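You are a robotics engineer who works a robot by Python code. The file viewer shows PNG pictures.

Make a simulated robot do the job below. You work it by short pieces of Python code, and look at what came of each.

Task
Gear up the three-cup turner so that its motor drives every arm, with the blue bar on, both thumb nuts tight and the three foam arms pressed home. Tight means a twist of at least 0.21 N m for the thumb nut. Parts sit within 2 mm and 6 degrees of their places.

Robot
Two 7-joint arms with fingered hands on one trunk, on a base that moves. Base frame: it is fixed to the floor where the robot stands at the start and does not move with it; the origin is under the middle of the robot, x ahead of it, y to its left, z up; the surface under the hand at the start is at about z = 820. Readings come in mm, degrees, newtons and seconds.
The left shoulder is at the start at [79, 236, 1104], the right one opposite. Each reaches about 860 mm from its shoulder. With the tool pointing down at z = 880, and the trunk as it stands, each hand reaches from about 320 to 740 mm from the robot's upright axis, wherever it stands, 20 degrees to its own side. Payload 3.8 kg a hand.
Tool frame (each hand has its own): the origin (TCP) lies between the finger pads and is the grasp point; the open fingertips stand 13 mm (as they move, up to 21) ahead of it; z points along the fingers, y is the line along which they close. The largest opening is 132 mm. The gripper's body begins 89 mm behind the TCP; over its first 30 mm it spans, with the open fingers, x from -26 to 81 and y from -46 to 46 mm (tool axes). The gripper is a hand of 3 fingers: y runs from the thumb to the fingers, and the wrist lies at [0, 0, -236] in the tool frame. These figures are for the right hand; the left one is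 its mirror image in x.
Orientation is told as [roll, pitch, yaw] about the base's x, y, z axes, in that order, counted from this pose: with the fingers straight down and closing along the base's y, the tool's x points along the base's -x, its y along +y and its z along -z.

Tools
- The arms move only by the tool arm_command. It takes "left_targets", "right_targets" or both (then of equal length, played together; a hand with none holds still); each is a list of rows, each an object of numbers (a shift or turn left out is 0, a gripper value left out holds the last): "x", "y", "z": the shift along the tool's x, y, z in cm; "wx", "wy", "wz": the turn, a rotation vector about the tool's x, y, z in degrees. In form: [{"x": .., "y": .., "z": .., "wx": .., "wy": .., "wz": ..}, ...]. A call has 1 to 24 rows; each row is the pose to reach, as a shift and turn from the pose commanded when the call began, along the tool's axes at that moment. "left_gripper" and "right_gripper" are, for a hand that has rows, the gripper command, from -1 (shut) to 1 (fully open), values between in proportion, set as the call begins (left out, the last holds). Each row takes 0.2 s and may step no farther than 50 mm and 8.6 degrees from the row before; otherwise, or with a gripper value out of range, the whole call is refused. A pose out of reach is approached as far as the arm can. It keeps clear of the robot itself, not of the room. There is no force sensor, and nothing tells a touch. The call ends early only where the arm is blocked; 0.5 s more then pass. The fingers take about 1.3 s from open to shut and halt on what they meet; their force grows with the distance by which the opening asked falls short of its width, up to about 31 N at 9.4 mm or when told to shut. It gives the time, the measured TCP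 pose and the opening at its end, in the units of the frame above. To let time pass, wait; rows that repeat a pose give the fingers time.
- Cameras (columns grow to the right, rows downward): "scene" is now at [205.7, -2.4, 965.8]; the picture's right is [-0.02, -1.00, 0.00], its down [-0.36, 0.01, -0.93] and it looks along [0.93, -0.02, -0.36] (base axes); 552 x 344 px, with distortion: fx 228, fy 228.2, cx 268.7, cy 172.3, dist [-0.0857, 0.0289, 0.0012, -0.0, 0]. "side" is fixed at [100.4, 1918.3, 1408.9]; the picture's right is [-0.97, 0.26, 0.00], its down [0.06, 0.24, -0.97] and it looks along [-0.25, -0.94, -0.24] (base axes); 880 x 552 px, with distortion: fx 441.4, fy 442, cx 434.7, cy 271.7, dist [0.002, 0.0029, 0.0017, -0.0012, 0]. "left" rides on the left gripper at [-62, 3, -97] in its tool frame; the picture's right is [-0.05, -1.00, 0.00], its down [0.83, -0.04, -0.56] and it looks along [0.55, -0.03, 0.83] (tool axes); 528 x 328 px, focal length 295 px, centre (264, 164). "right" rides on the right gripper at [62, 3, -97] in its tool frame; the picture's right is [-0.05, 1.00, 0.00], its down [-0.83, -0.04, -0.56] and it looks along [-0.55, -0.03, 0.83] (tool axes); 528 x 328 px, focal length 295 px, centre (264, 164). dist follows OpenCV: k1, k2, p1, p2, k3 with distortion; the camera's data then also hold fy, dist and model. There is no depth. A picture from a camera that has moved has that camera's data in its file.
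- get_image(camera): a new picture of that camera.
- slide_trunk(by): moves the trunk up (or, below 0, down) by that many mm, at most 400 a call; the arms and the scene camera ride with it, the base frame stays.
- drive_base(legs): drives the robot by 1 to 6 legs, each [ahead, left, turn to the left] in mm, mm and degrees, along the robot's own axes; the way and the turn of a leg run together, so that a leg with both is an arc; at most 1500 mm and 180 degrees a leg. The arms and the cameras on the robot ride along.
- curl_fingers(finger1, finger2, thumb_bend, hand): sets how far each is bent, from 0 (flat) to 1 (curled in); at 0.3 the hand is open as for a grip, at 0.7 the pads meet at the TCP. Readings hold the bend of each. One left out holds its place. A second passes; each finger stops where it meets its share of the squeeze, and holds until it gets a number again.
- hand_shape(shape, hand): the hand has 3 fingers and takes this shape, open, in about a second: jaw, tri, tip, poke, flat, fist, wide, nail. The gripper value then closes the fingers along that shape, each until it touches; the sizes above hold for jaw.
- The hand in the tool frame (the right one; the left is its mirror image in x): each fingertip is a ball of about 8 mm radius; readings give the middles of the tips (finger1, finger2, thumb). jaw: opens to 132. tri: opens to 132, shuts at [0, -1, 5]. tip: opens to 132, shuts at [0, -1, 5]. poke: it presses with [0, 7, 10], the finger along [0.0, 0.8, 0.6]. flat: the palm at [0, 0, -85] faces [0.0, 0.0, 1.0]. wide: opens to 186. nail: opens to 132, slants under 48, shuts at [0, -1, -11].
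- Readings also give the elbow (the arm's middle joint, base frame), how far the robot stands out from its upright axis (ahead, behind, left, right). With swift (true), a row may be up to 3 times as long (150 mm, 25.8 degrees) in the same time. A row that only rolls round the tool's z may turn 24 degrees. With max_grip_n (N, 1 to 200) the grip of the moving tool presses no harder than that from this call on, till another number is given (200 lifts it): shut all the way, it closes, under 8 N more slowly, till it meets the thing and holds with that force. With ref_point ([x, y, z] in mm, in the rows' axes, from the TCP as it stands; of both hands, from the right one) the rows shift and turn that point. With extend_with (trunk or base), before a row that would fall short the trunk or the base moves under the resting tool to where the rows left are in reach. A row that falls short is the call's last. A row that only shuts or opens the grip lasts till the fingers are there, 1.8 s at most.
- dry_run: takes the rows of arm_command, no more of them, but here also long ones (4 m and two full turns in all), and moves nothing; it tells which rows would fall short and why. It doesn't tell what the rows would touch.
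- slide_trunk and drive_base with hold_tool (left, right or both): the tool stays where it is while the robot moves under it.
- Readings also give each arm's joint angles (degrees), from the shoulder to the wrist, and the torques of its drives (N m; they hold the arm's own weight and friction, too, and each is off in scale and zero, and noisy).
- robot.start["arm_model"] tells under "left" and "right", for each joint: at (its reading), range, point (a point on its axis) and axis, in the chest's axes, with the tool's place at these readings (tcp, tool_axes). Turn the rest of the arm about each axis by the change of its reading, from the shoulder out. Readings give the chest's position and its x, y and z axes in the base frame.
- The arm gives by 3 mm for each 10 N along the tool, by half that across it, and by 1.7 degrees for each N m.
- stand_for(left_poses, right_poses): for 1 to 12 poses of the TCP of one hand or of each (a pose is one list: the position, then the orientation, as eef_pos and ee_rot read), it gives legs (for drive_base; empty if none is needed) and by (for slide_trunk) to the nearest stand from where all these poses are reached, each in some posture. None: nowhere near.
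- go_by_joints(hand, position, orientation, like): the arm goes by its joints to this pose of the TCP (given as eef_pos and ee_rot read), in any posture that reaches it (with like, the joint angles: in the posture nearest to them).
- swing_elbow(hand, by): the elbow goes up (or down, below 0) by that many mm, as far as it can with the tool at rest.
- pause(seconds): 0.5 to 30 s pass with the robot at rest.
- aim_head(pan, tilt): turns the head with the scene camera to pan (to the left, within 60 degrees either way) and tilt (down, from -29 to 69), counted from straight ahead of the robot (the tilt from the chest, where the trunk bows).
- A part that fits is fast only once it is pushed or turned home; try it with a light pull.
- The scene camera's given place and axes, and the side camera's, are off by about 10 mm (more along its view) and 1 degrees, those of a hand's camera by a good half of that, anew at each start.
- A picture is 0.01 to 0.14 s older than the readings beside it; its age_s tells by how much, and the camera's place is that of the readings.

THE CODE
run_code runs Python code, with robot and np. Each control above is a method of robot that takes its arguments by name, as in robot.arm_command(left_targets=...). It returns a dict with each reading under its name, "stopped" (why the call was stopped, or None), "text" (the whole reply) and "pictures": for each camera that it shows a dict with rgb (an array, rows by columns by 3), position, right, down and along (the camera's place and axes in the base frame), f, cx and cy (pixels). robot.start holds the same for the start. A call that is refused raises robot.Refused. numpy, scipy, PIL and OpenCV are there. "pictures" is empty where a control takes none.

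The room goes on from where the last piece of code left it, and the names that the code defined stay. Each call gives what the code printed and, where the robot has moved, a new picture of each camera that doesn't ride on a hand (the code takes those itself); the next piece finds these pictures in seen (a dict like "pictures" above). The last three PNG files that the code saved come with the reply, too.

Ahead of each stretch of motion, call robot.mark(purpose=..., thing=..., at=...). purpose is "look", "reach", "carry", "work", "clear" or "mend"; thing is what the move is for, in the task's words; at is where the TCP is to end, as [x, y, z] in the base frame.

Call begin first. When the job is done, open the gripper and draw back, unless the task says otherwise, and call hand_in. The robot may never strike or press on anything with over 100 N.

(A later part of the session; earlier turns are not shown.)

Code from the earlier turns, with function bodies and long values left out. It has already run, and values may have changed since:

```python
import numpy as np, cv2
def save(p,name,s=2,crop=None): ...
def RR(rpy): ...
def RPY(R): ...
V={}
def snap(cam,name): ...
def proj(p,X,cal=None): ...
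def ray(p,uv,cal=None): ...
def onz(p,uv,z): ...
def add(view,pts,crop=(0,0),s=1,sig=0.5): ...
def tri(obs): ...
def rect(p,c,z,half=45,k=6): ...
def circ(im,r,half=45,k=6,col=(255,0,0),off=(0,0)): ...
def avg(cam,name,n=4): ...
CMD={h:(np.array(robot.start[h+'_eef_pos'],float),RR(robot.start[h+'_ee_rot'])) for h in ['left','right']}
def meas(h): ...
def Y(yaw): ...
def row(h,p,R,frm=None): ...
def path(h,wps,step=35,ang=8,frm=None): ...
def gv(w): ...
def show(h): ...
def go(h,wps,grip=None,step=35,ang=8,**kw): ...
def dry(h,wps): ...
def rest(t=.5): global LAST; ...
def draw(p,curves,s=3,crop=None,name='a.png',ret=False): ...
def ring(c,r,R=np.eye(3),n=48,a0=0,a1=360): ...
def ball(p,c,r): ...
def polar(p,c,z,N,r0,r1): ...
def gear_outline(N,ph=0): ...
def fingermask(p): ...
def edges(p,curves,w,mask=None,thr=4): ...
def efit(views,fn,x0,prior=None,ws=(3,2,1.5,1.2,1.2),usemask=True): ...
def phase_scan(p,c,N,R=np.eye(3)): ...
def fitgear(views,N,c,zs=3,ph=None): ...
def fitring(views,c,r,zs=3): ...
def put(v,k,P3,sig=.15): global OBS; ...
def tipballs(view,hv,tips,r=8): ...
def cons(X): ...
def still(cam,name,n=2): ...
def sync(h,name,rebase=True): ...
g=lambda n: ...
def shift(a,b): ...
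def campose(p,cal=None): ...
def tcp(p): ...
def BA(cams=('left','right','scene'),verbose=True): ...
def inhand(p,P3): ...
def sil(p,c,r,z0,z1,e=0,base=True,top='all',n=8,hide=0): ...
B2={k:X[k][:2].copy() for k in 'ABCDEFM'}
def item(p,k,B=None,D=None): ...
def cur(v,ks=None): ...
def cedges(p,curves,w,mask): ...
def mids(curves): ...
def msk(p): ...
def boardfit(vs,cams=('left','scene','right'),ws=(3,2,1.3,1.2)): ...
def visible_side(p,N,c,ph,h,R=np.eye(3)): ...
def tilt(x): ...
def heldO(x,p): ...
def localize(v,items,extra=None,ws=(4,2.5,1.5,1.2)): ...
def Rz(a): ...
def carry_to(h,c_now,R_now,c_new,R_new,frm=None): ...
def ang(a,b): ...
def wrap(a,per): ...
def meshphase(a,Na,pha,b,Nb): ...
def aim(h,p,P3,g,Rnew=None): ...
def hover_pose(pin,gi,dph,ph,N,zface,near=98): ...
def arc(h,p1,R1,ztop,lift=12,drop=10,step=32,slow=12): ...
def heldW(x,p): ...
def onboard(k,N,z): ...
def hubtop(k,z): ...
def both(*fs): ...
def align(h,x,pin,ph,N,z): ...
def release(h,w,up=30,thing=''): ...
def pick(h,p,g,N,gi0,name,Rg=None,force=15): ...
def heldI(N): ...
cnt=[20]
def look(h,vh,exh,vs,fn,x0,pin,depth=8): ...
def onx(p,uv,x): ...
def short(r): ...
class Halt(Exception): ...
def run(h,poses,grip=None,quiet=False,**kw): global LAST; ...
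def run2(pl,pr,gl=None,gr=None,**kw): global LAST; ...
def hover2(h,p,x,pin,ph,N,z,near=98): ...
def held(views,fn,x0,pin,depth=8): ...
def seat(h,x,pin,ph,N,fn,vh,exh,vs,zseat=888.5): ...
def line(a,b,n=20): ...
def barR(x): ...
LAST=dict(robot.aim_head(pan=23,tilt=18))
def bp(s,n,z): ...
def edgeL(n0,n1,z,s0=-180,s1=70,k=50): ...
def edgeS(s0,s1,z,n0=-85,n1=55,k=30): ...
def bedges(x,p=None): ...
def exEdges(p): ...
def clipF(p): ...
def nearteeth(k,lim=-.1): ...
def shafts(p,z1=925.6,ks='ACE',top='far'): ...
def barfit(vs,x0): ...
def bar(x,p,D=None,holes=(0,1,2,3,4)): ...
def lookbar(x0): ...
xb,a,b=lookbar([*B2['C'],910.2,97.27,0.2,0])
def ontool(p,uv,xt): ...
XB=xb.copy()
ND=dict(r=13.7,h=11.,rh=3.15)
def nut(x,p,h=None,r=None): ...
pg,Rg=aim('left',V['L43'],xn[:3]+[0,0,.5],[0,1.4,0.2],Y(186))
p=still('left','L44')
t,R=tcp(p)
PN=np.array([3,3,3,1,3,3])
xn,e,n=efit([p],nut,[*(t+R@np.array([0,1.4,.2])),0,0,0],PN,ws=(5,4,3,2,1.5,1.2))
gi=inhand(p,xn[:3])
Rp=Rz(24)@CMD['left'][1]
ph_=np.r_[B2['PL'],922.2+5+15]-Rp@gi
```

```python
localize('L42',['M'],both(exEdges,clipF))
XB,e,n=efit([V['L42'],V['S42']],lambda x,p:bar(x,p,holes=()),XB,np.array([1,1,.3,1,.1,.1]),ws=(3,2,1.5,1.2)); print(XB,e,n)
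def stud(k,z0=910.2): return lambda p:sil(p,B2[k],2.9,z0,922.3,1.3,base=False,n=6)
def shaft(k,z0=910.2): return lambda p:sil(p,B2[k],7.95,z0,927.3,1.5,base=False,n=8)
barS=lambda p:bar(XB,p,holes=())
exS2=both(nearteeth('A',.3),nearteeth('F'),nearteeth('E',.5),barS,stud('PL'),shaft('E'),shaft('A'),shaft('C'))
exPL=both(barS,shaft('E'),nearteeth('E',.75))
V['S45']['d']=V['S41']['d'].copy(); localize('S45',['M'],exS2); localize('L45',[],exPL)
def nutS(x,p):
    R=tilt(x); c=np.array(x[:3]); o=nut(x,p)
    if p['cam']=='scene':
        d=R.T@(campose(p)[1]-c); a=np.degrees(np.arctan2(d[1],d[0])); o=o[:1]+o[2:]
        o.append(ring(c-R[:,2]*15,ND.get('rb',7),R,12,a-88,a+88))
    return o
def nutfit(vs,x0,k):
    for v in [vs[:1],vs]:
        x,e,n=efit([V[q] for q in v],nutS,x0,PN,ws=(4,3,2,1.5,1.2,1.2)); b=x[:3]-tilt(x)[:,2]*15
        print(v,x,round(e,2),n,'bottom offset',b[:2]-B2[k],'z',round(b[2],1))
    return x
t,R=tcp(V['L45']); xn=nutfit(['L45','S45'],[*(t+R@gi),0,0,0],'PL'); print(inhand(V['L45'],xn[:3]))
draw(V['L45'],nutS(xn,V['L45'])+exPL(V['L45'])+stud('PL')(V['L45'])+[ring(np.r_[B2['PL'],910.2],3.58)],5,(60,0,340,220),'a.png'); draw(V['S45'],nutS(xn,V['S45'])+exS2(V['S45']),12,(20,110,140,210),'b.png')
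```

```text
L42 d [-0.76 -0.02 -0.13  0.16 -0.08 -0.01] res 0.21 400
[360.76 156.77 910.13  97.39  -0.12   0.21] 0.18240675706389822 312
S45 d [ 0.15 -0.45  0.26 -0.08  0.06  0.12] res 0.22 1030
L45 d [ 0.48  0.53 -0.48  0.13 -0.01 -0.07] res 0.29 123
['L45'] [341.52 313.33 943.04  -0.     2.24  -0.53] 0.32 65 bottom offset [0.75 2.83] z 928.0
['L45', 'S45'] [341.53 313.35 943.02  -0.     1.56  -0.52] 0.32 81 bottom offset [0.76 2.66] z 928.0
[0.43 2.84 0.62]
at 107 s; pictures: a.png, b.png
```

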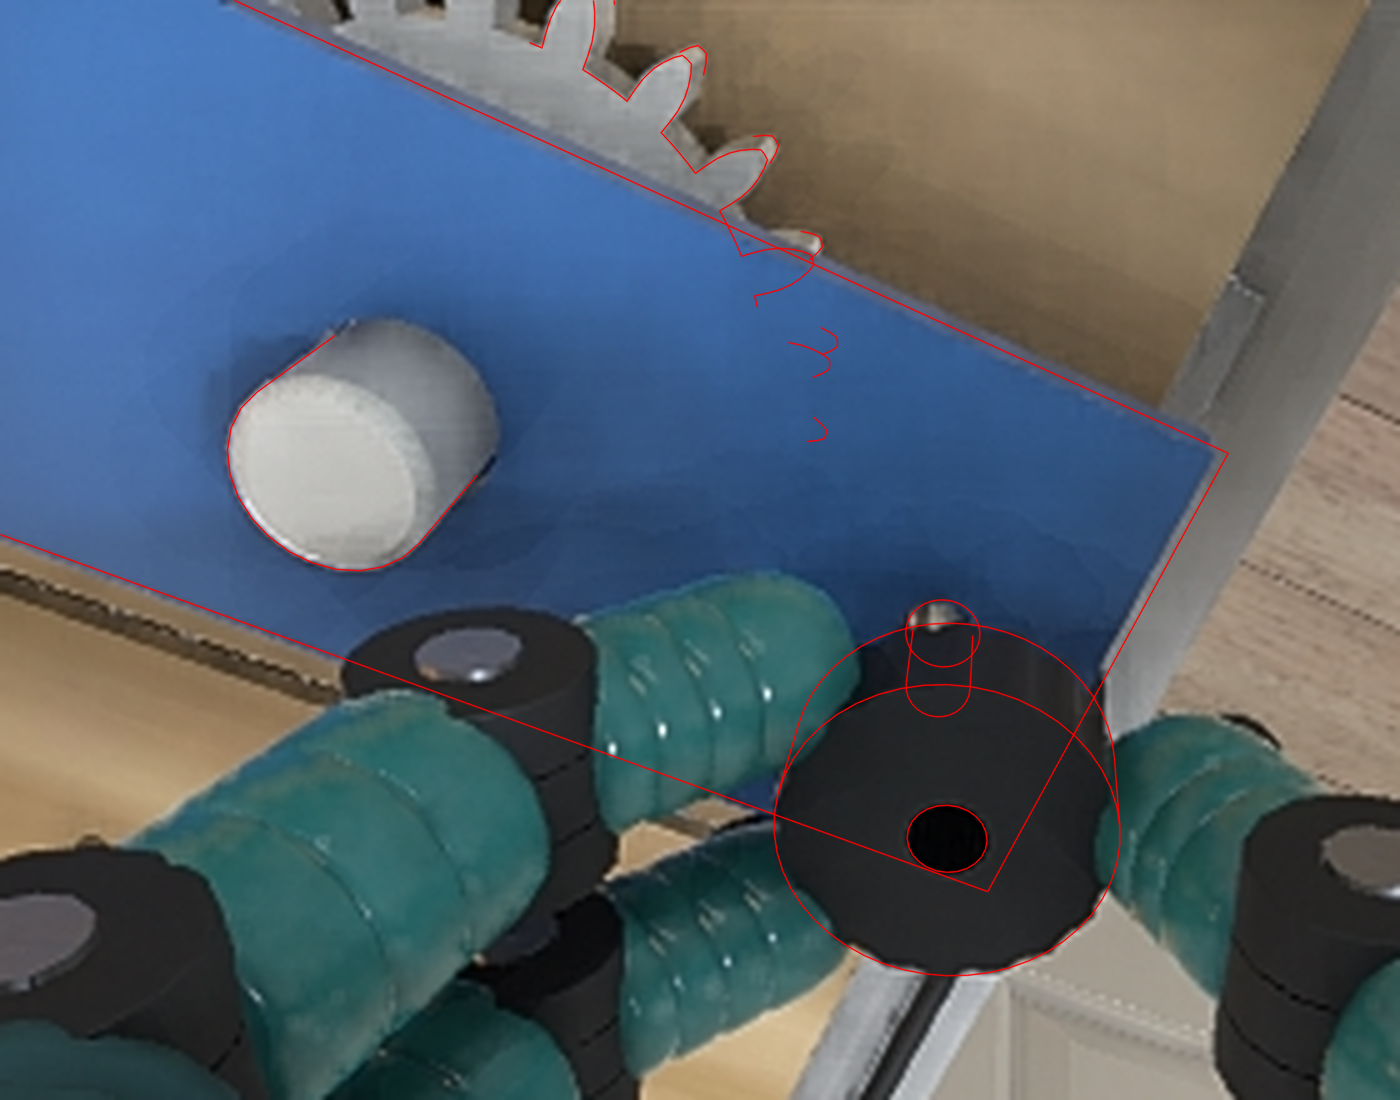

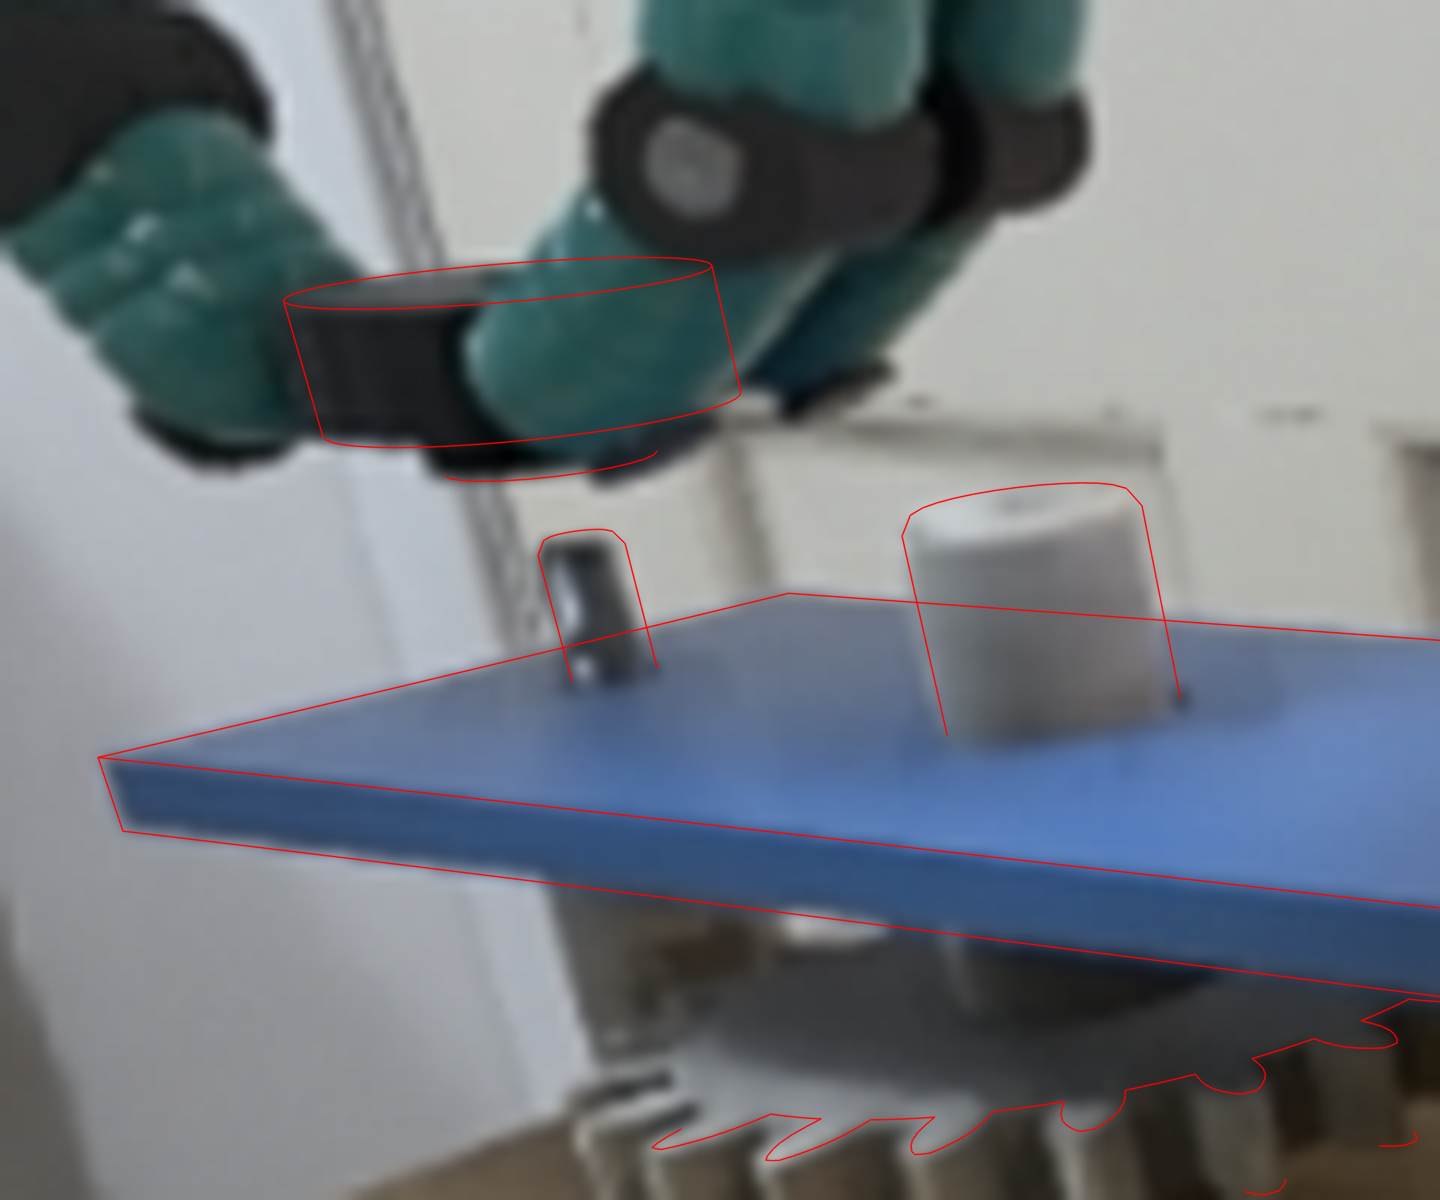

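```python
ND['rb']=8
def nutS(x,p):
    R=tilt(x); c=np.array(x[:3]); o=nut(x,p)
    if p['cam']=='scene':
        d=R.T@(campose(p)[1]-c); a=np.degrees(np.arctan2(d[1],d[0])); o=o[:1]+o[2:]
        o.append(ring(c-R[:,2]*14.6,8,R,12,a-88,a+88))
        for s in(-1,1):
            u=R@np.array([np.cos(np.radians(a+s*88)),np.sin(np.radians(a+s*88)),0])*8; o.append(line(c+u-R[:,2]*11.5,c+u-R[:,2]*14.6,3))
    return o
def looknut(k,x0,exh,exs):
    cnt[0]+=1; a,b='H%d'%cnt[0],'S%d'%cnt[0]
    still('left',a); avg('scene',b,3); V[b]['d']=V['S45']['d'].copy()
    localize(b,['M'],exs); localize(a,[],exh)
    return nutfit([a,b],x0,k),a,b
bo=xn[:3]-tilt(xn)[:,2]*15
c=xn[:3]+np.r_[-(bo[:2]-B2['PL'])*.85,-4]
go('left',[carry_to('left',xn[:3],np.eye(3),c,Rz(-8))],quiet=False)
xn,a,b=looknut('PL',[*c,0,1,0],exPL,exS2)
draw(V[a],nutS(xn,V[a])+exPL(V[a])+stud('PL')(V[a])+[ring(np.r_[B2['PL'],910.2],3.58)],5,(60,0,340,220),'a.png'); draw(V[b],nutS(xn,V[b])+exS2(V[b]),12,(20,110,140,210),'b.png')
```

```text
left t 107.9 pos [337.9, 310.8, 940.7] rot [0.0, -0.1, -158.1] cmd [338.63 311.49 939.34] [  -0.08    0.32 -158.08] w 19.4 stopped None
  tips [[-12.5, 17.9, 4.2], [11.6, 17.3, 4.8], [-0.4, -17.1, 4.6]] q [162.8, 106.7, -134.3, 137.2, -76.2, 80.7, 166.0] tau [4.85, -6.69, 7.61, -0.26, -0.1, 0.02, -0.1] chest [33.5, -0.7, 1102.4]
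S40 d [ 0.2  -0.29  0.19 -0.08  0.05  0.1 ] res 0.22 1018
H40 d [ 1.03  0.4  -0.97  0.04 -0.04 -0.01] res 0.33 154
['H40'] [339.7  310.05 939.52   0.     2.01  -0.69] 0.28 66 bottom offset [-1.03 -0.52] z 924.5
['H40', 'S40'] [339.78 310.08 939.4    0.     1.77  -0.8 ] 0.25 76 bottom offset [-0.92 -0.56] z 924.4
at 108 s; pictures: scene, side, a.png, b.png
```

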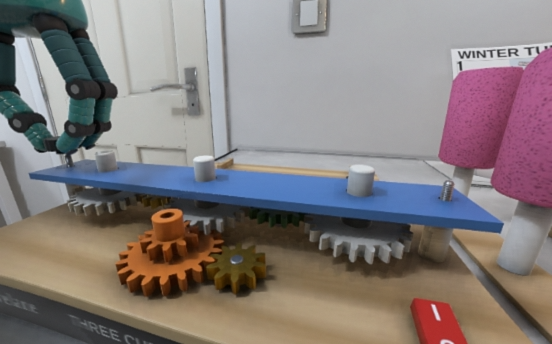

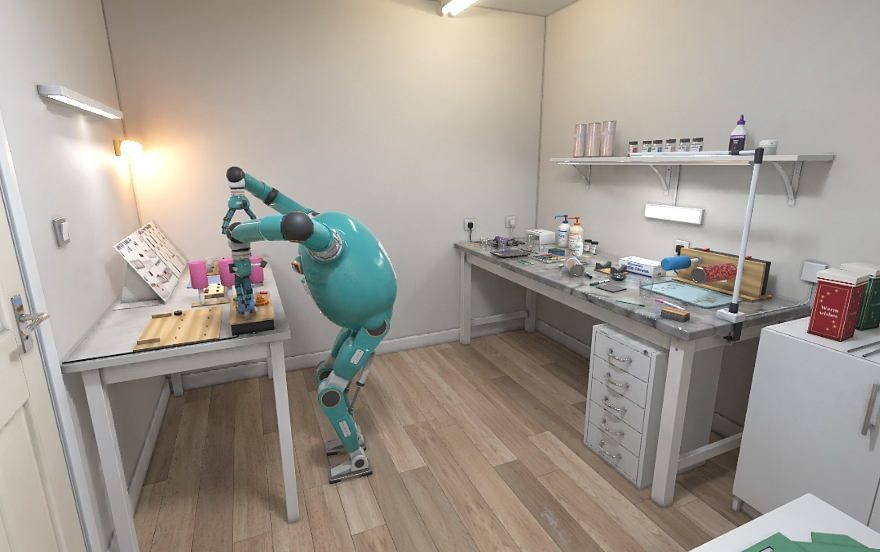

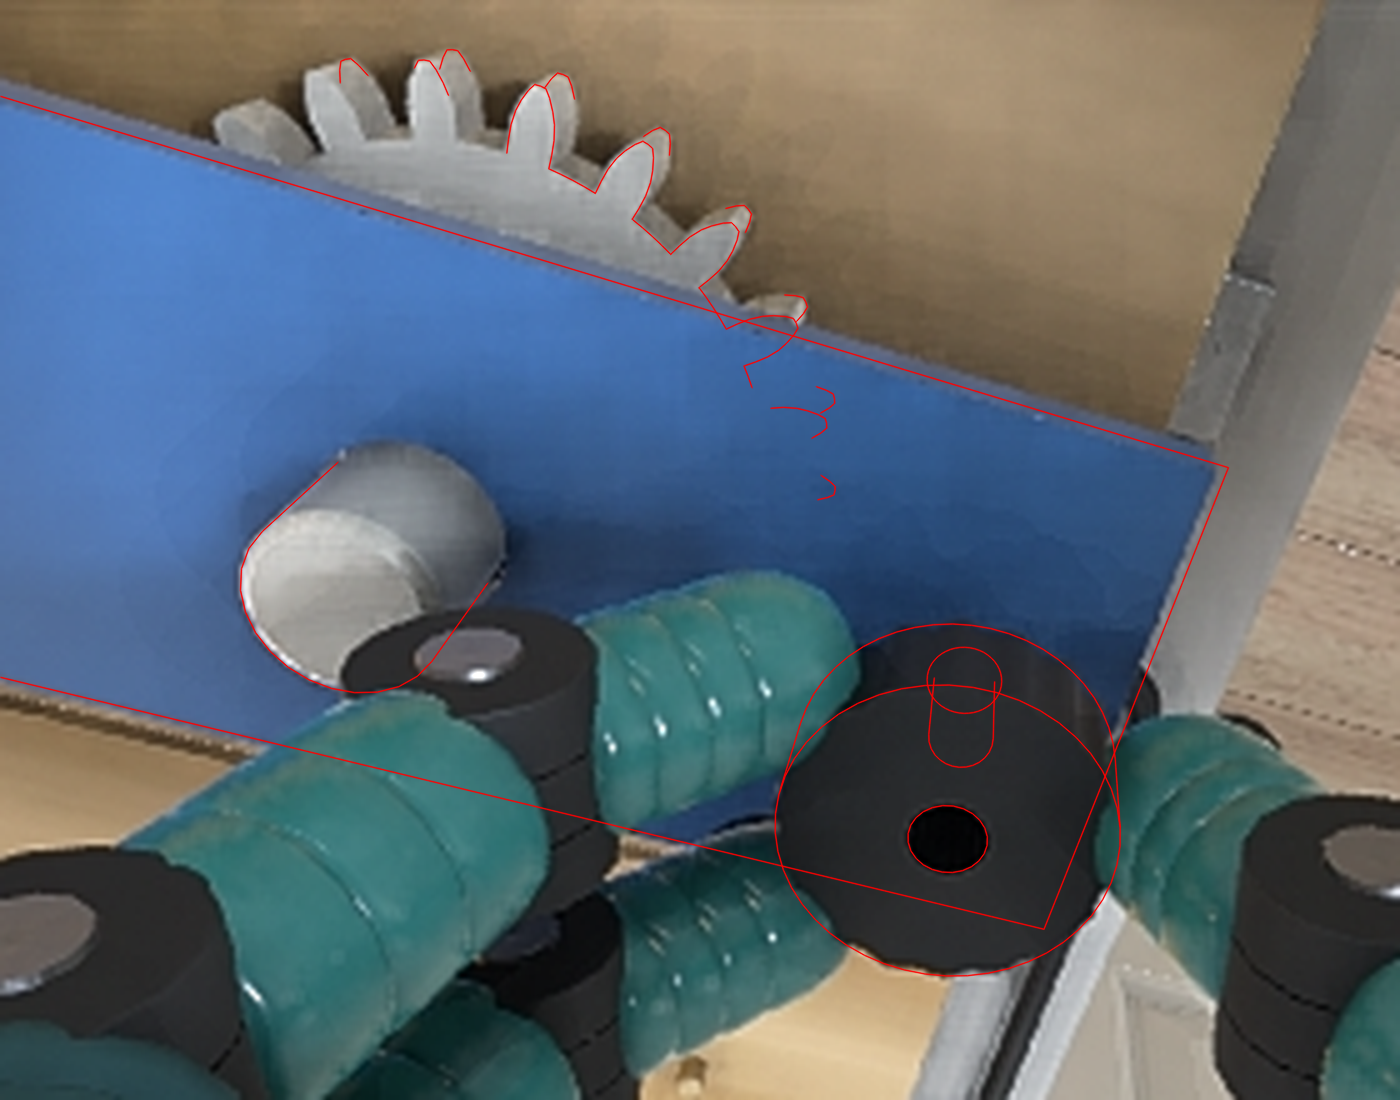

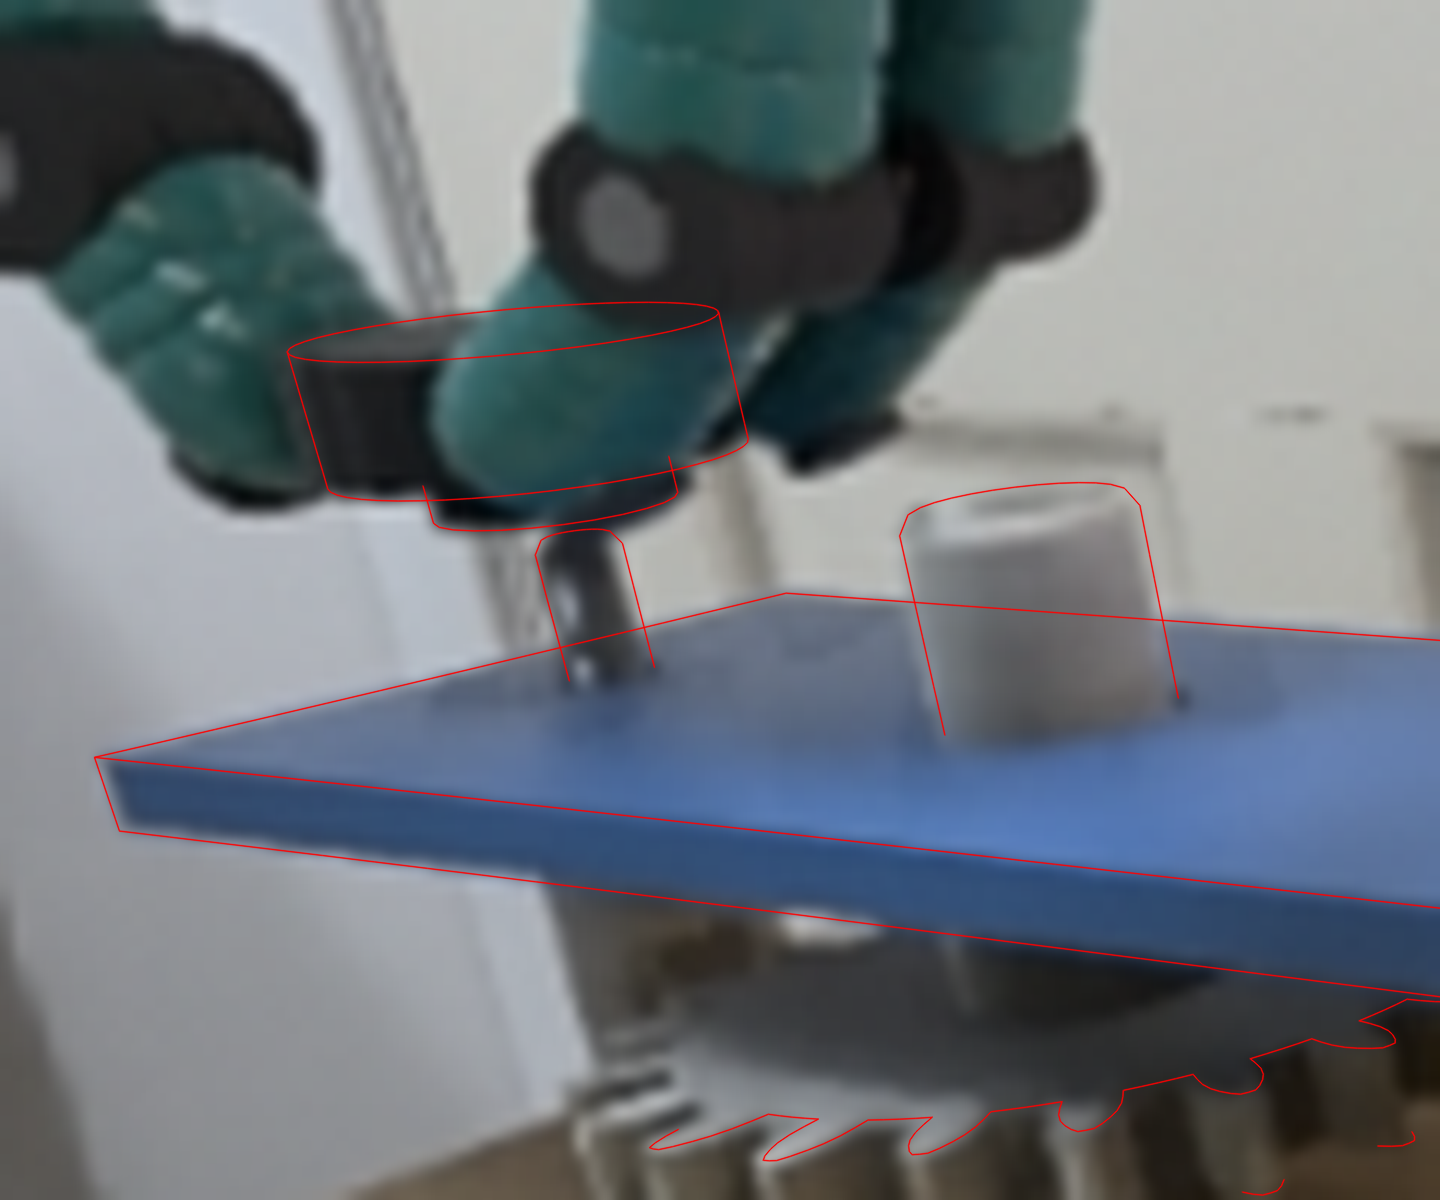

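```python
robot.mark(purpose='work',thing='thumb nut',at=[339,313,926])
p0,Rc=CMD['left']
go('left',[(p0+[.5,.2,-1.5],Rc,2),(p0+[.5,.2,-5.5],Rc,2)])
xn,a,b=looknut('PL',[*B2['PL'],934.5,0,1,0],exPL,exS2); print(inhand(V[a],xn[:3]))
draw(V[a],nutS(xn,V[a]),5,(60,0,340,220),'a.png'); draw(V[b],nutS(xn,V[b]),12,(20,110,140,210),'b.png')
```

```text
left t 108.9 pos [339.8, 313.1, 935.9] rot [0.0, -0.1, -158.0] cmd [339.13 311.69 933.84] [  -0.08    0.32 -158.08] w 19.4 stopped None
  tips [[-12.5, 17.9, 4.2], [11.6, 17.3, 4.8], [-0.4, -17.1, 4.6]] q [162.0, 106.6, -134.5, 137.2, -77.0, 80.0, 165.9] tau [4.38, -7.22, 6.75, -0.15, -0.2, 0.09, -0.03] chest [33.5, -0.8, 1102.4]
S41 d [ 0.07 -0.42  0.21 -0.08  0.04  0.12] res 0.22 1012
H41 d [ 0.73  0.96 -0.22  0.06 -0.02 -0.01] res 0.29 142
['H41'] [340.31 310.84 935.31   0.     2.1   -0.61] 0.24 64 bottom offset [-0.45  0.3 ] z 920.3
['H41', 'S41'] [340.45 310.91 935.06   0.     1.99  -0.66] 0.24 71 bottom offset [-0.29  0.33] z 920.1
[0.32 2.84 0.39]
at 109 s; pictures: scene, side, a.png, b.png
```

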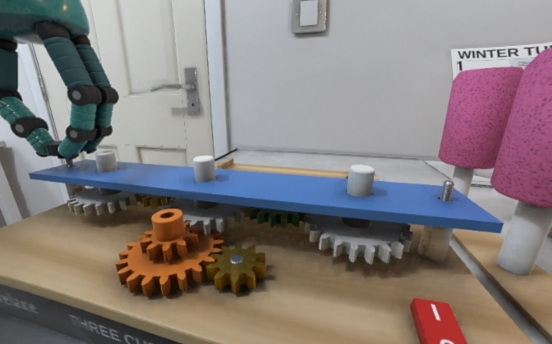

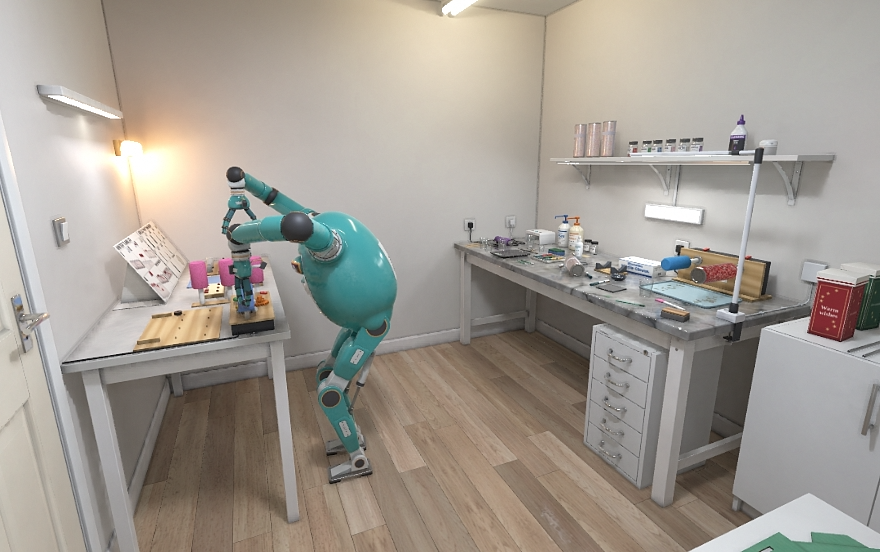

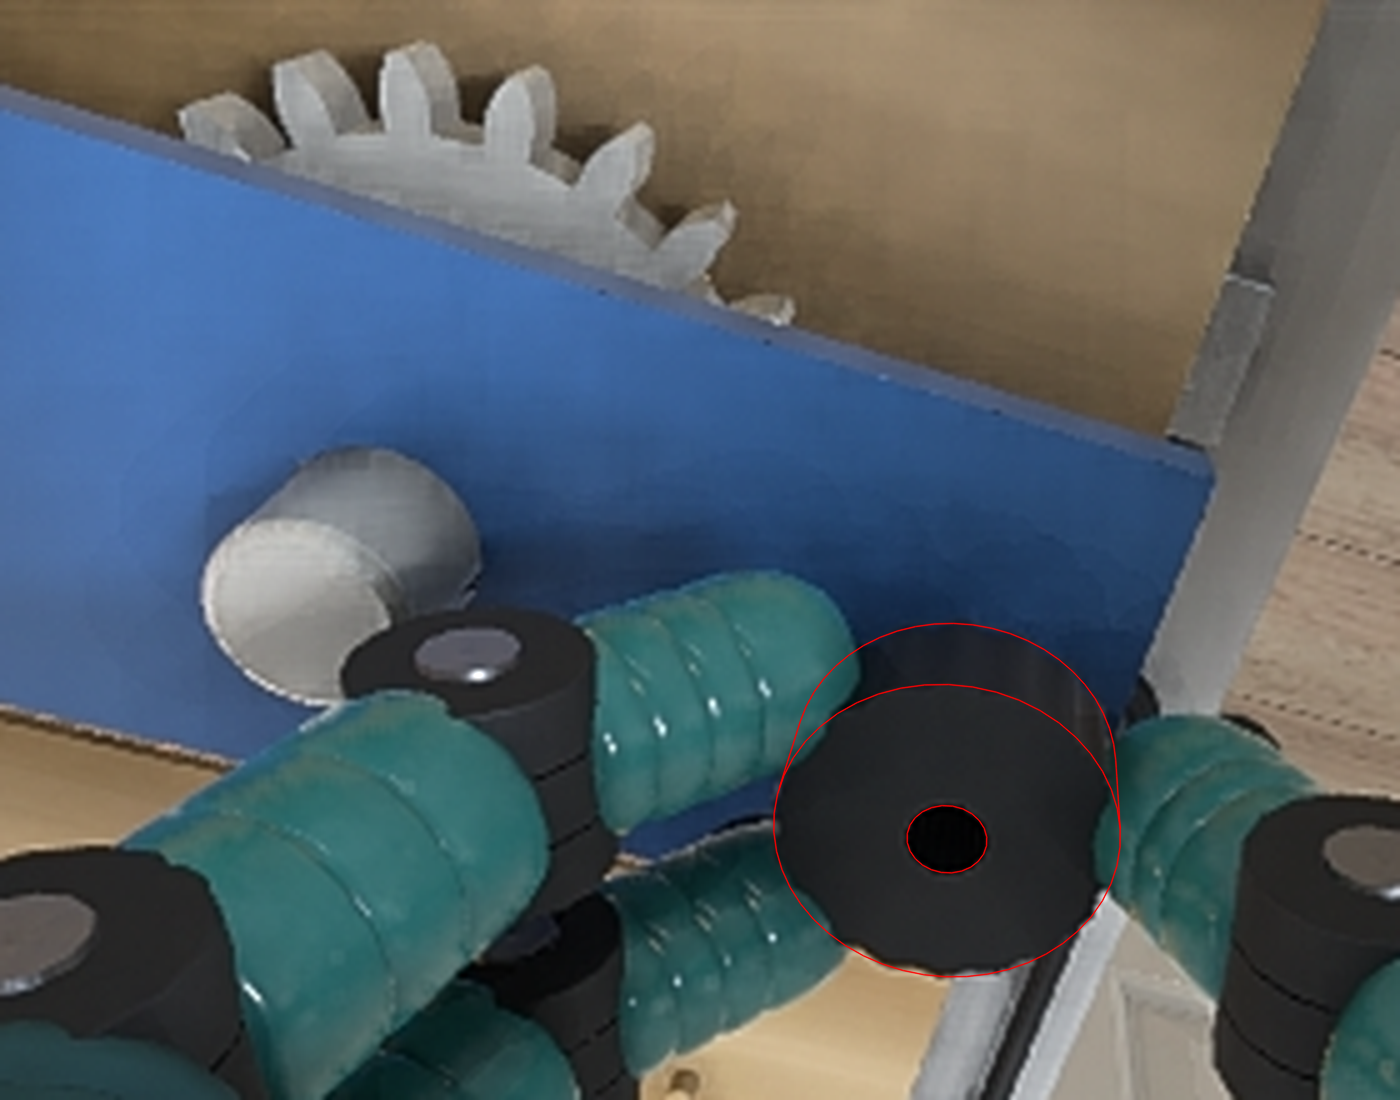

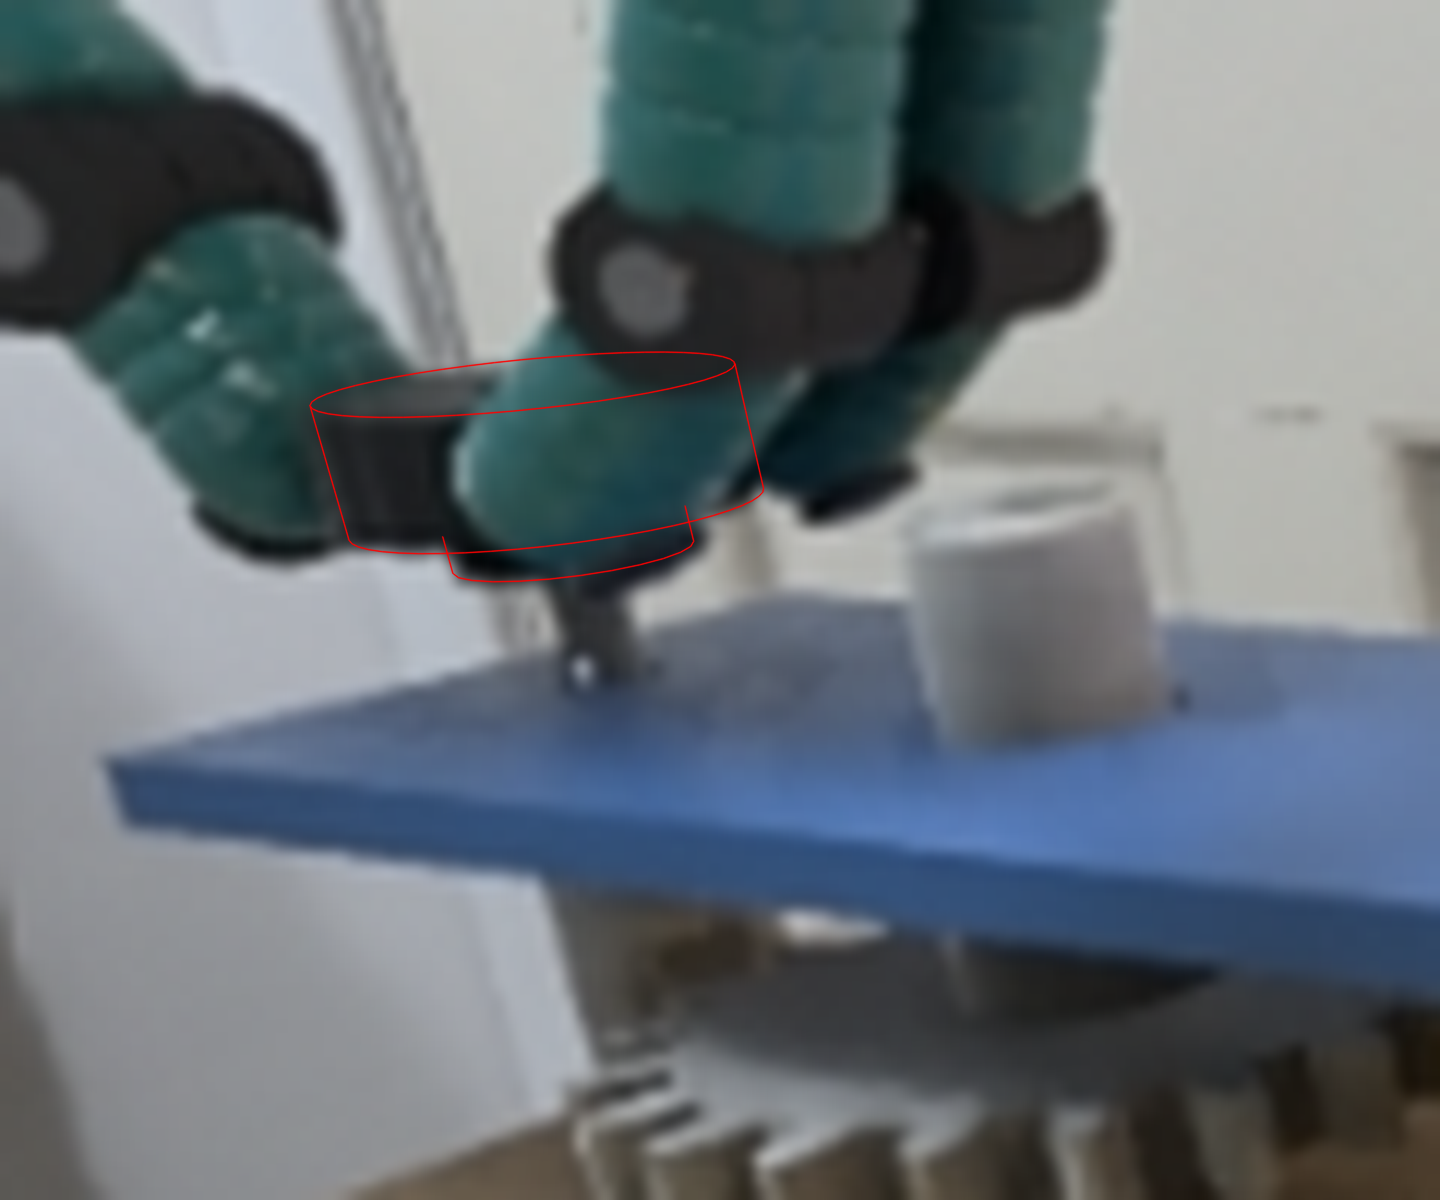

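```python
def roll(h,deg,ref=(0,0,0),dz=0,step=22,grip=None,quiet=False,dz0=0,**kw):
    "turn about the tool's z through ref; dz in mm along the tool"
    global LAST
    n=int(np.ceil(abs(deg)/step)); ref=np.array(ref,float)
    rows=[dict(wz=deg*i/n,z=(dz0+dz*i/n)/10) for i in range(1,n+1)]
    a={h+'_targets':rows}
    if grip is not None: a[h+'_gripper']=grip
    if ref.any(): a['ref_point']=ref.tolist()
    r=robot.arm_command(**a,**kw); LAST=dict(r)
    p0,Rc=CMD[h]; Rn=Rc@Rz(deg); CMD[h]=(p0+Rc@(ref+[0,0,dz0+dz])-Rn@ref,Rn)
    if short(r): CMD[h]=meas(h); show(h); print(r['text'][-700:]); raise Halt()
    if not quiet: show(h)
try:
    roll('left',104,(0.3,2.4,12),dz0=1.2,dz=1.0,step=21)
except robot.Refused as e: print('refused',e)
else:
    exE2=both(barS,shaft('E'),shaft('C'))
    xn,a,b=looknut('PL',[*B2['PL'],934,0,0,0],exE2,exS2); print(inhand(V[a],xn[:3]))
    draw(V[a],nutS(xn,V[a])+exE2(V[a]),2.5,name='a.png'); draw(V[b],nutS(xn,V[b]),12,(20,110,140,210),'b.png')
```

```text
left t 110.4 pos [341.9, 310.9, 932.6] rot [0.0, 0.0, 97.6] cmd [342.65 310.21 931.65] [-0.29 -0.15 97.92] w 19.5 stopped None
  tips [[-12.5, 17.9, 4.2], [11.6, 17.3, 4.8], [-0.4, -17.1, 4.6]] q [146.1, 106.4, -117.6, 137.4, -76.6, 80.5, 62.3] tau [5.15, -4.83, 7.24, -0.27, -0.02, 0.09, -0.08] chest [34.0, 0.4, 1100.9]
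S42 d [ 0.15 -0.38  0.3  -0.08  0.06  0.12] res 0.22 1027
H42 d [ 1.12  0.76 -0.67  0.08 -0.    0.05] res 0.18 74
['H42'] [339.69 312.36 932.38   0.    -0.94  -0.22] 0.25 62 bottom offset [-1.16  1.02] z 917.4
['H42', 'S42'] [339.75 311.76 931.44  -0.    -1.21  -0.25] 0.26 83 bottom offset [-1.1   0.35] z 916.4
[0.57 2.77 0.84]
at 110 s; pictures: scene, side, a.png, b.png
```

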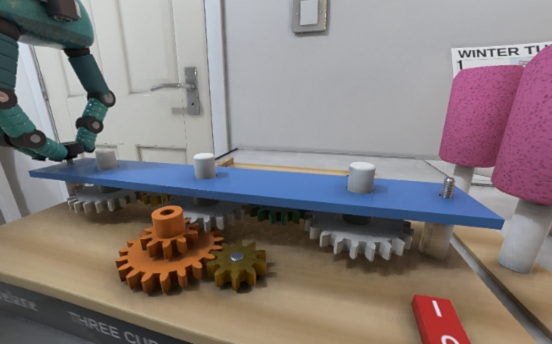

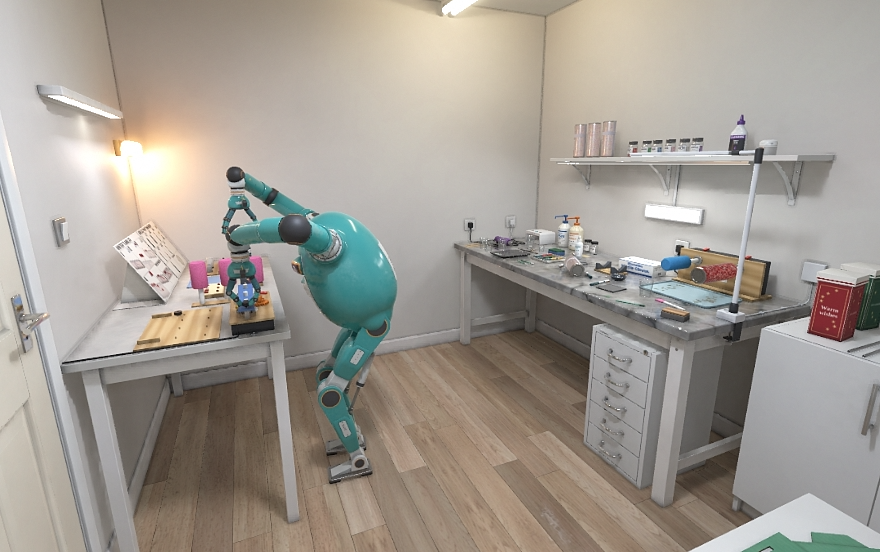

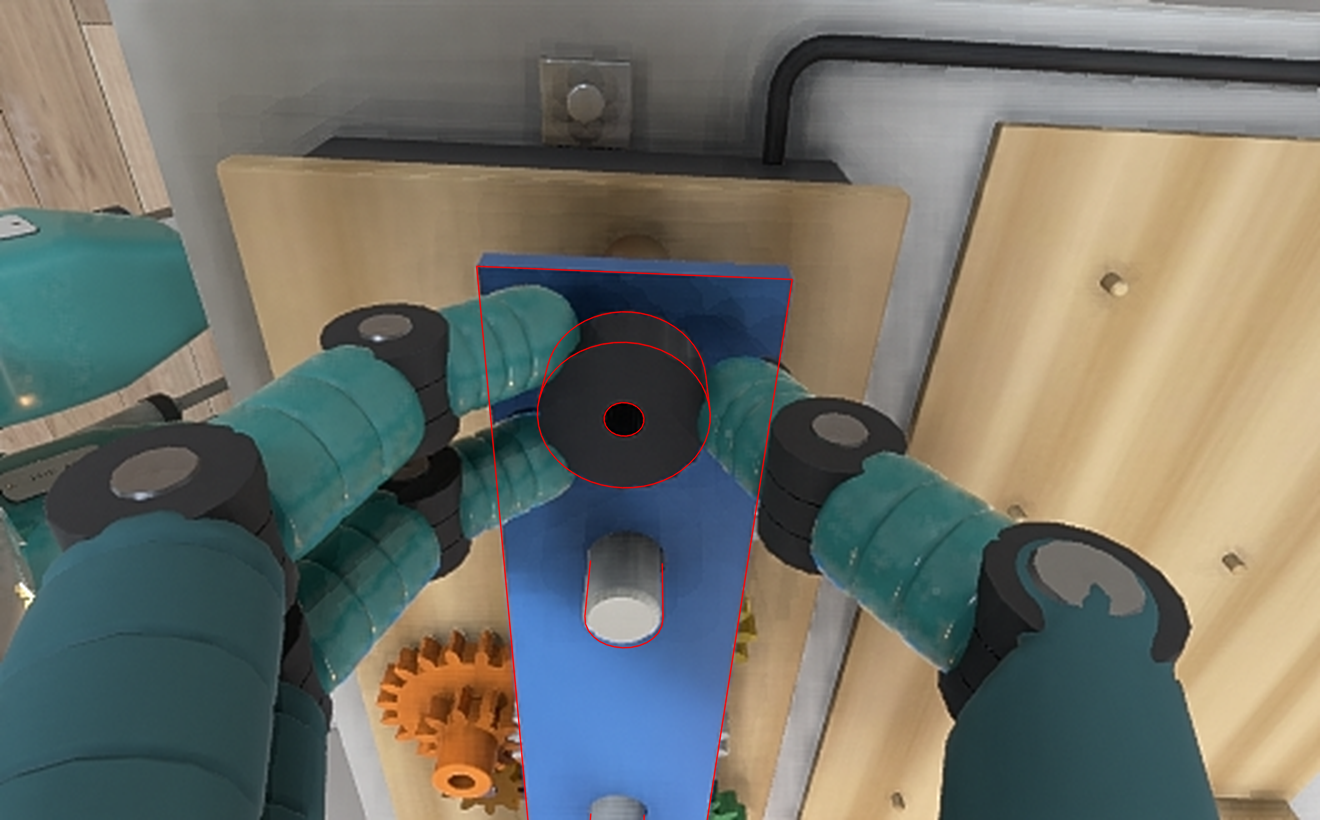

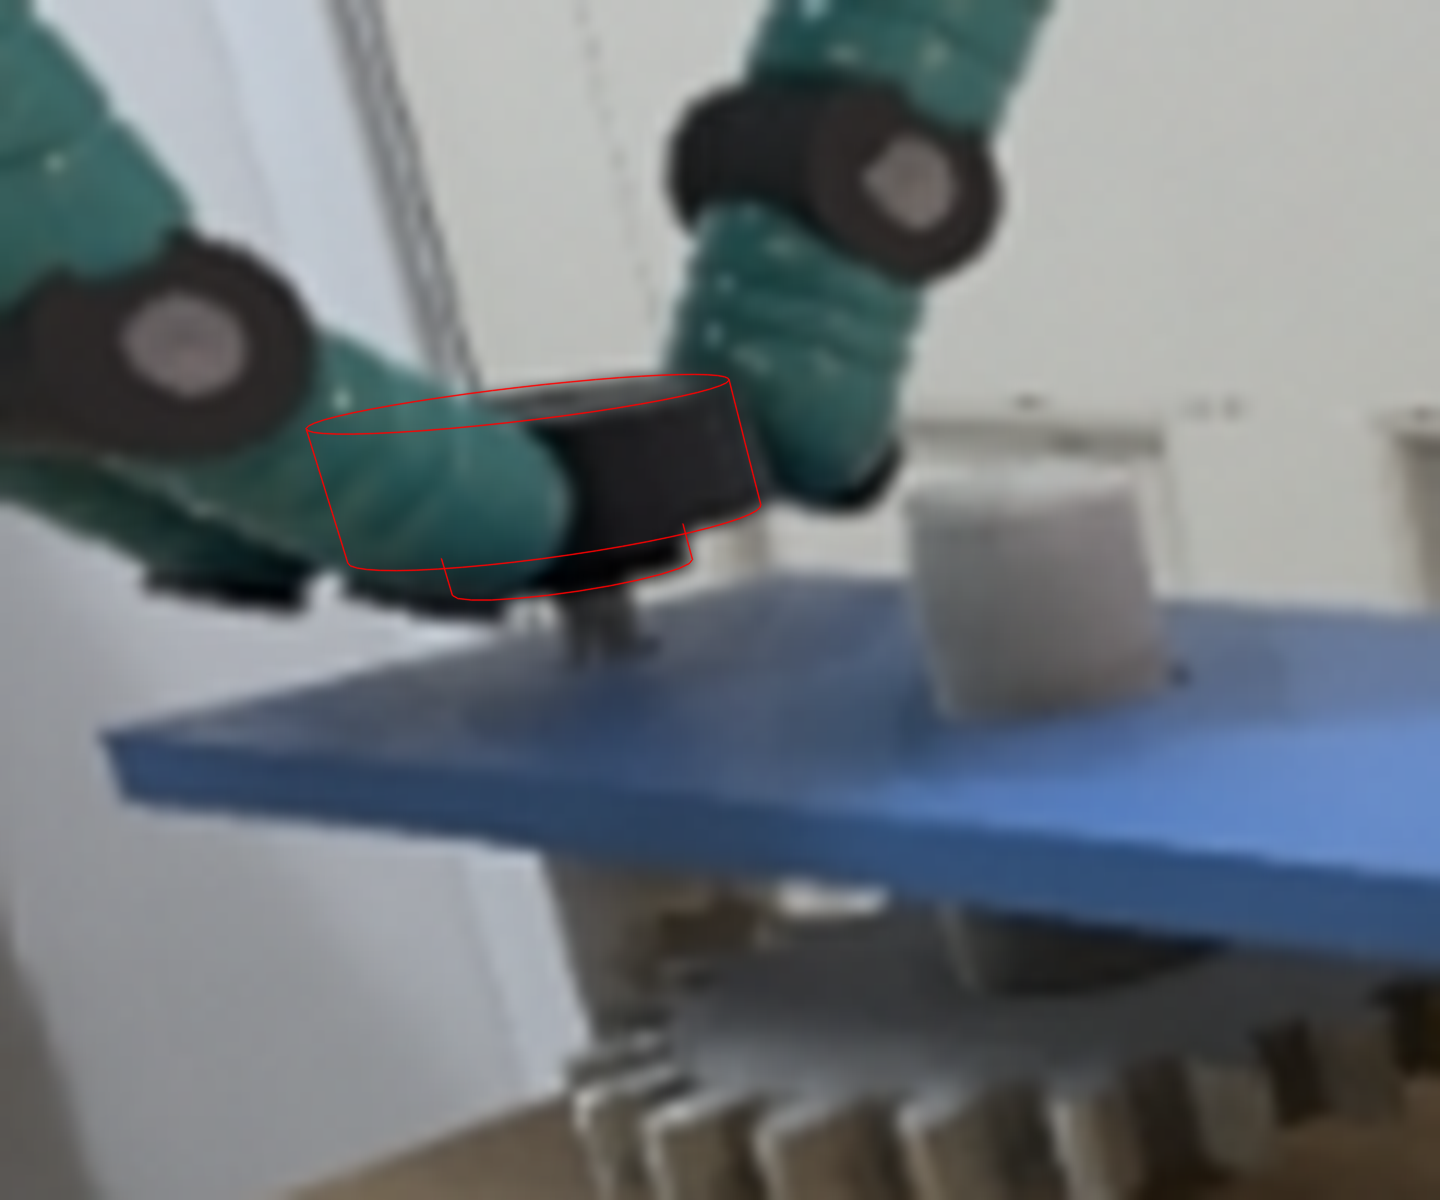

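```python
def nutz(k,z0):
    "nut height from the scene camera, its axis on the stud"
    cnt[0]+=1; b='S%d'%cnt[0]; avg('scene',b,3); V[b]['d']=V['S45']['d'].copy(); localize(b,['M'],exS2)
    best=None
    for dz in (-2,0,2):
        x,e,n=efit([V[b]],nutS,[*(B2[k]+NOFF[k]),z0+dz,0,0,0],np.array([.3,.3,5,1,1,1]),ws=(3,2,1.5,1.2))
        if best is None or n/(e+.15)>best[2]/(best[1]+.15): best=(x,e,n)
    print('nut',best); return best[0],b
NOFF={'PL':np.array([-.5,0]),'PR':np.array([0,0])}
roll('left',110,(0.4,2.4,12),dz0=1.0,dz=2.0,step=22)
xn,b=nutz('PL',929); p=still('left','tmp'); t,R=tcp(p)
x,e,n=efit([p],nut,[*(t+R@np.array([.4,2.8,.6])),0,0,0],PN); print('in hand',inhand(p,x[:3]),t)
draw(p,nut(x,p),2.5,name='a.png'); draw(V[b],nutS(xn,V[b]),12,(20,110,140,210),'b.png')
```

```text
left t 111.9 pos [341.2, 308.7, 930.0] rot [0.3, -0.2, -12.0] cmd [340.24 307.06 928.63] [  0.24  -0.22 -12.08] w 20.0 stopped None
  tips [[-12.5, 17.9, 4.2], [12.5, 16.4, 4.3], [0.0, -17.7, 3.3]] q [143.9, 106.3, -115.8, 138.4, -77.2, 80.0, -46.4] tau [4.22, -3.49, 6.99, 0.62, 0.58, 0.15, -0.15] chest [34.1, 0.3, 1101.4]
S43 d [ 0.18 -0.34  0.3  -0.09  0.09  0.12] res 0.22 1016
nut (array([340.46, 311.07, 928.9 ,   0.  ,  -0.01,  -0.22]), np.float64(0.03323107800720339), 10)
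in hand [-0.19  2.29 -0.36] [340.88 307.93 929.55]
at 112 s; pictures: scene, side, a.png, b.png
```

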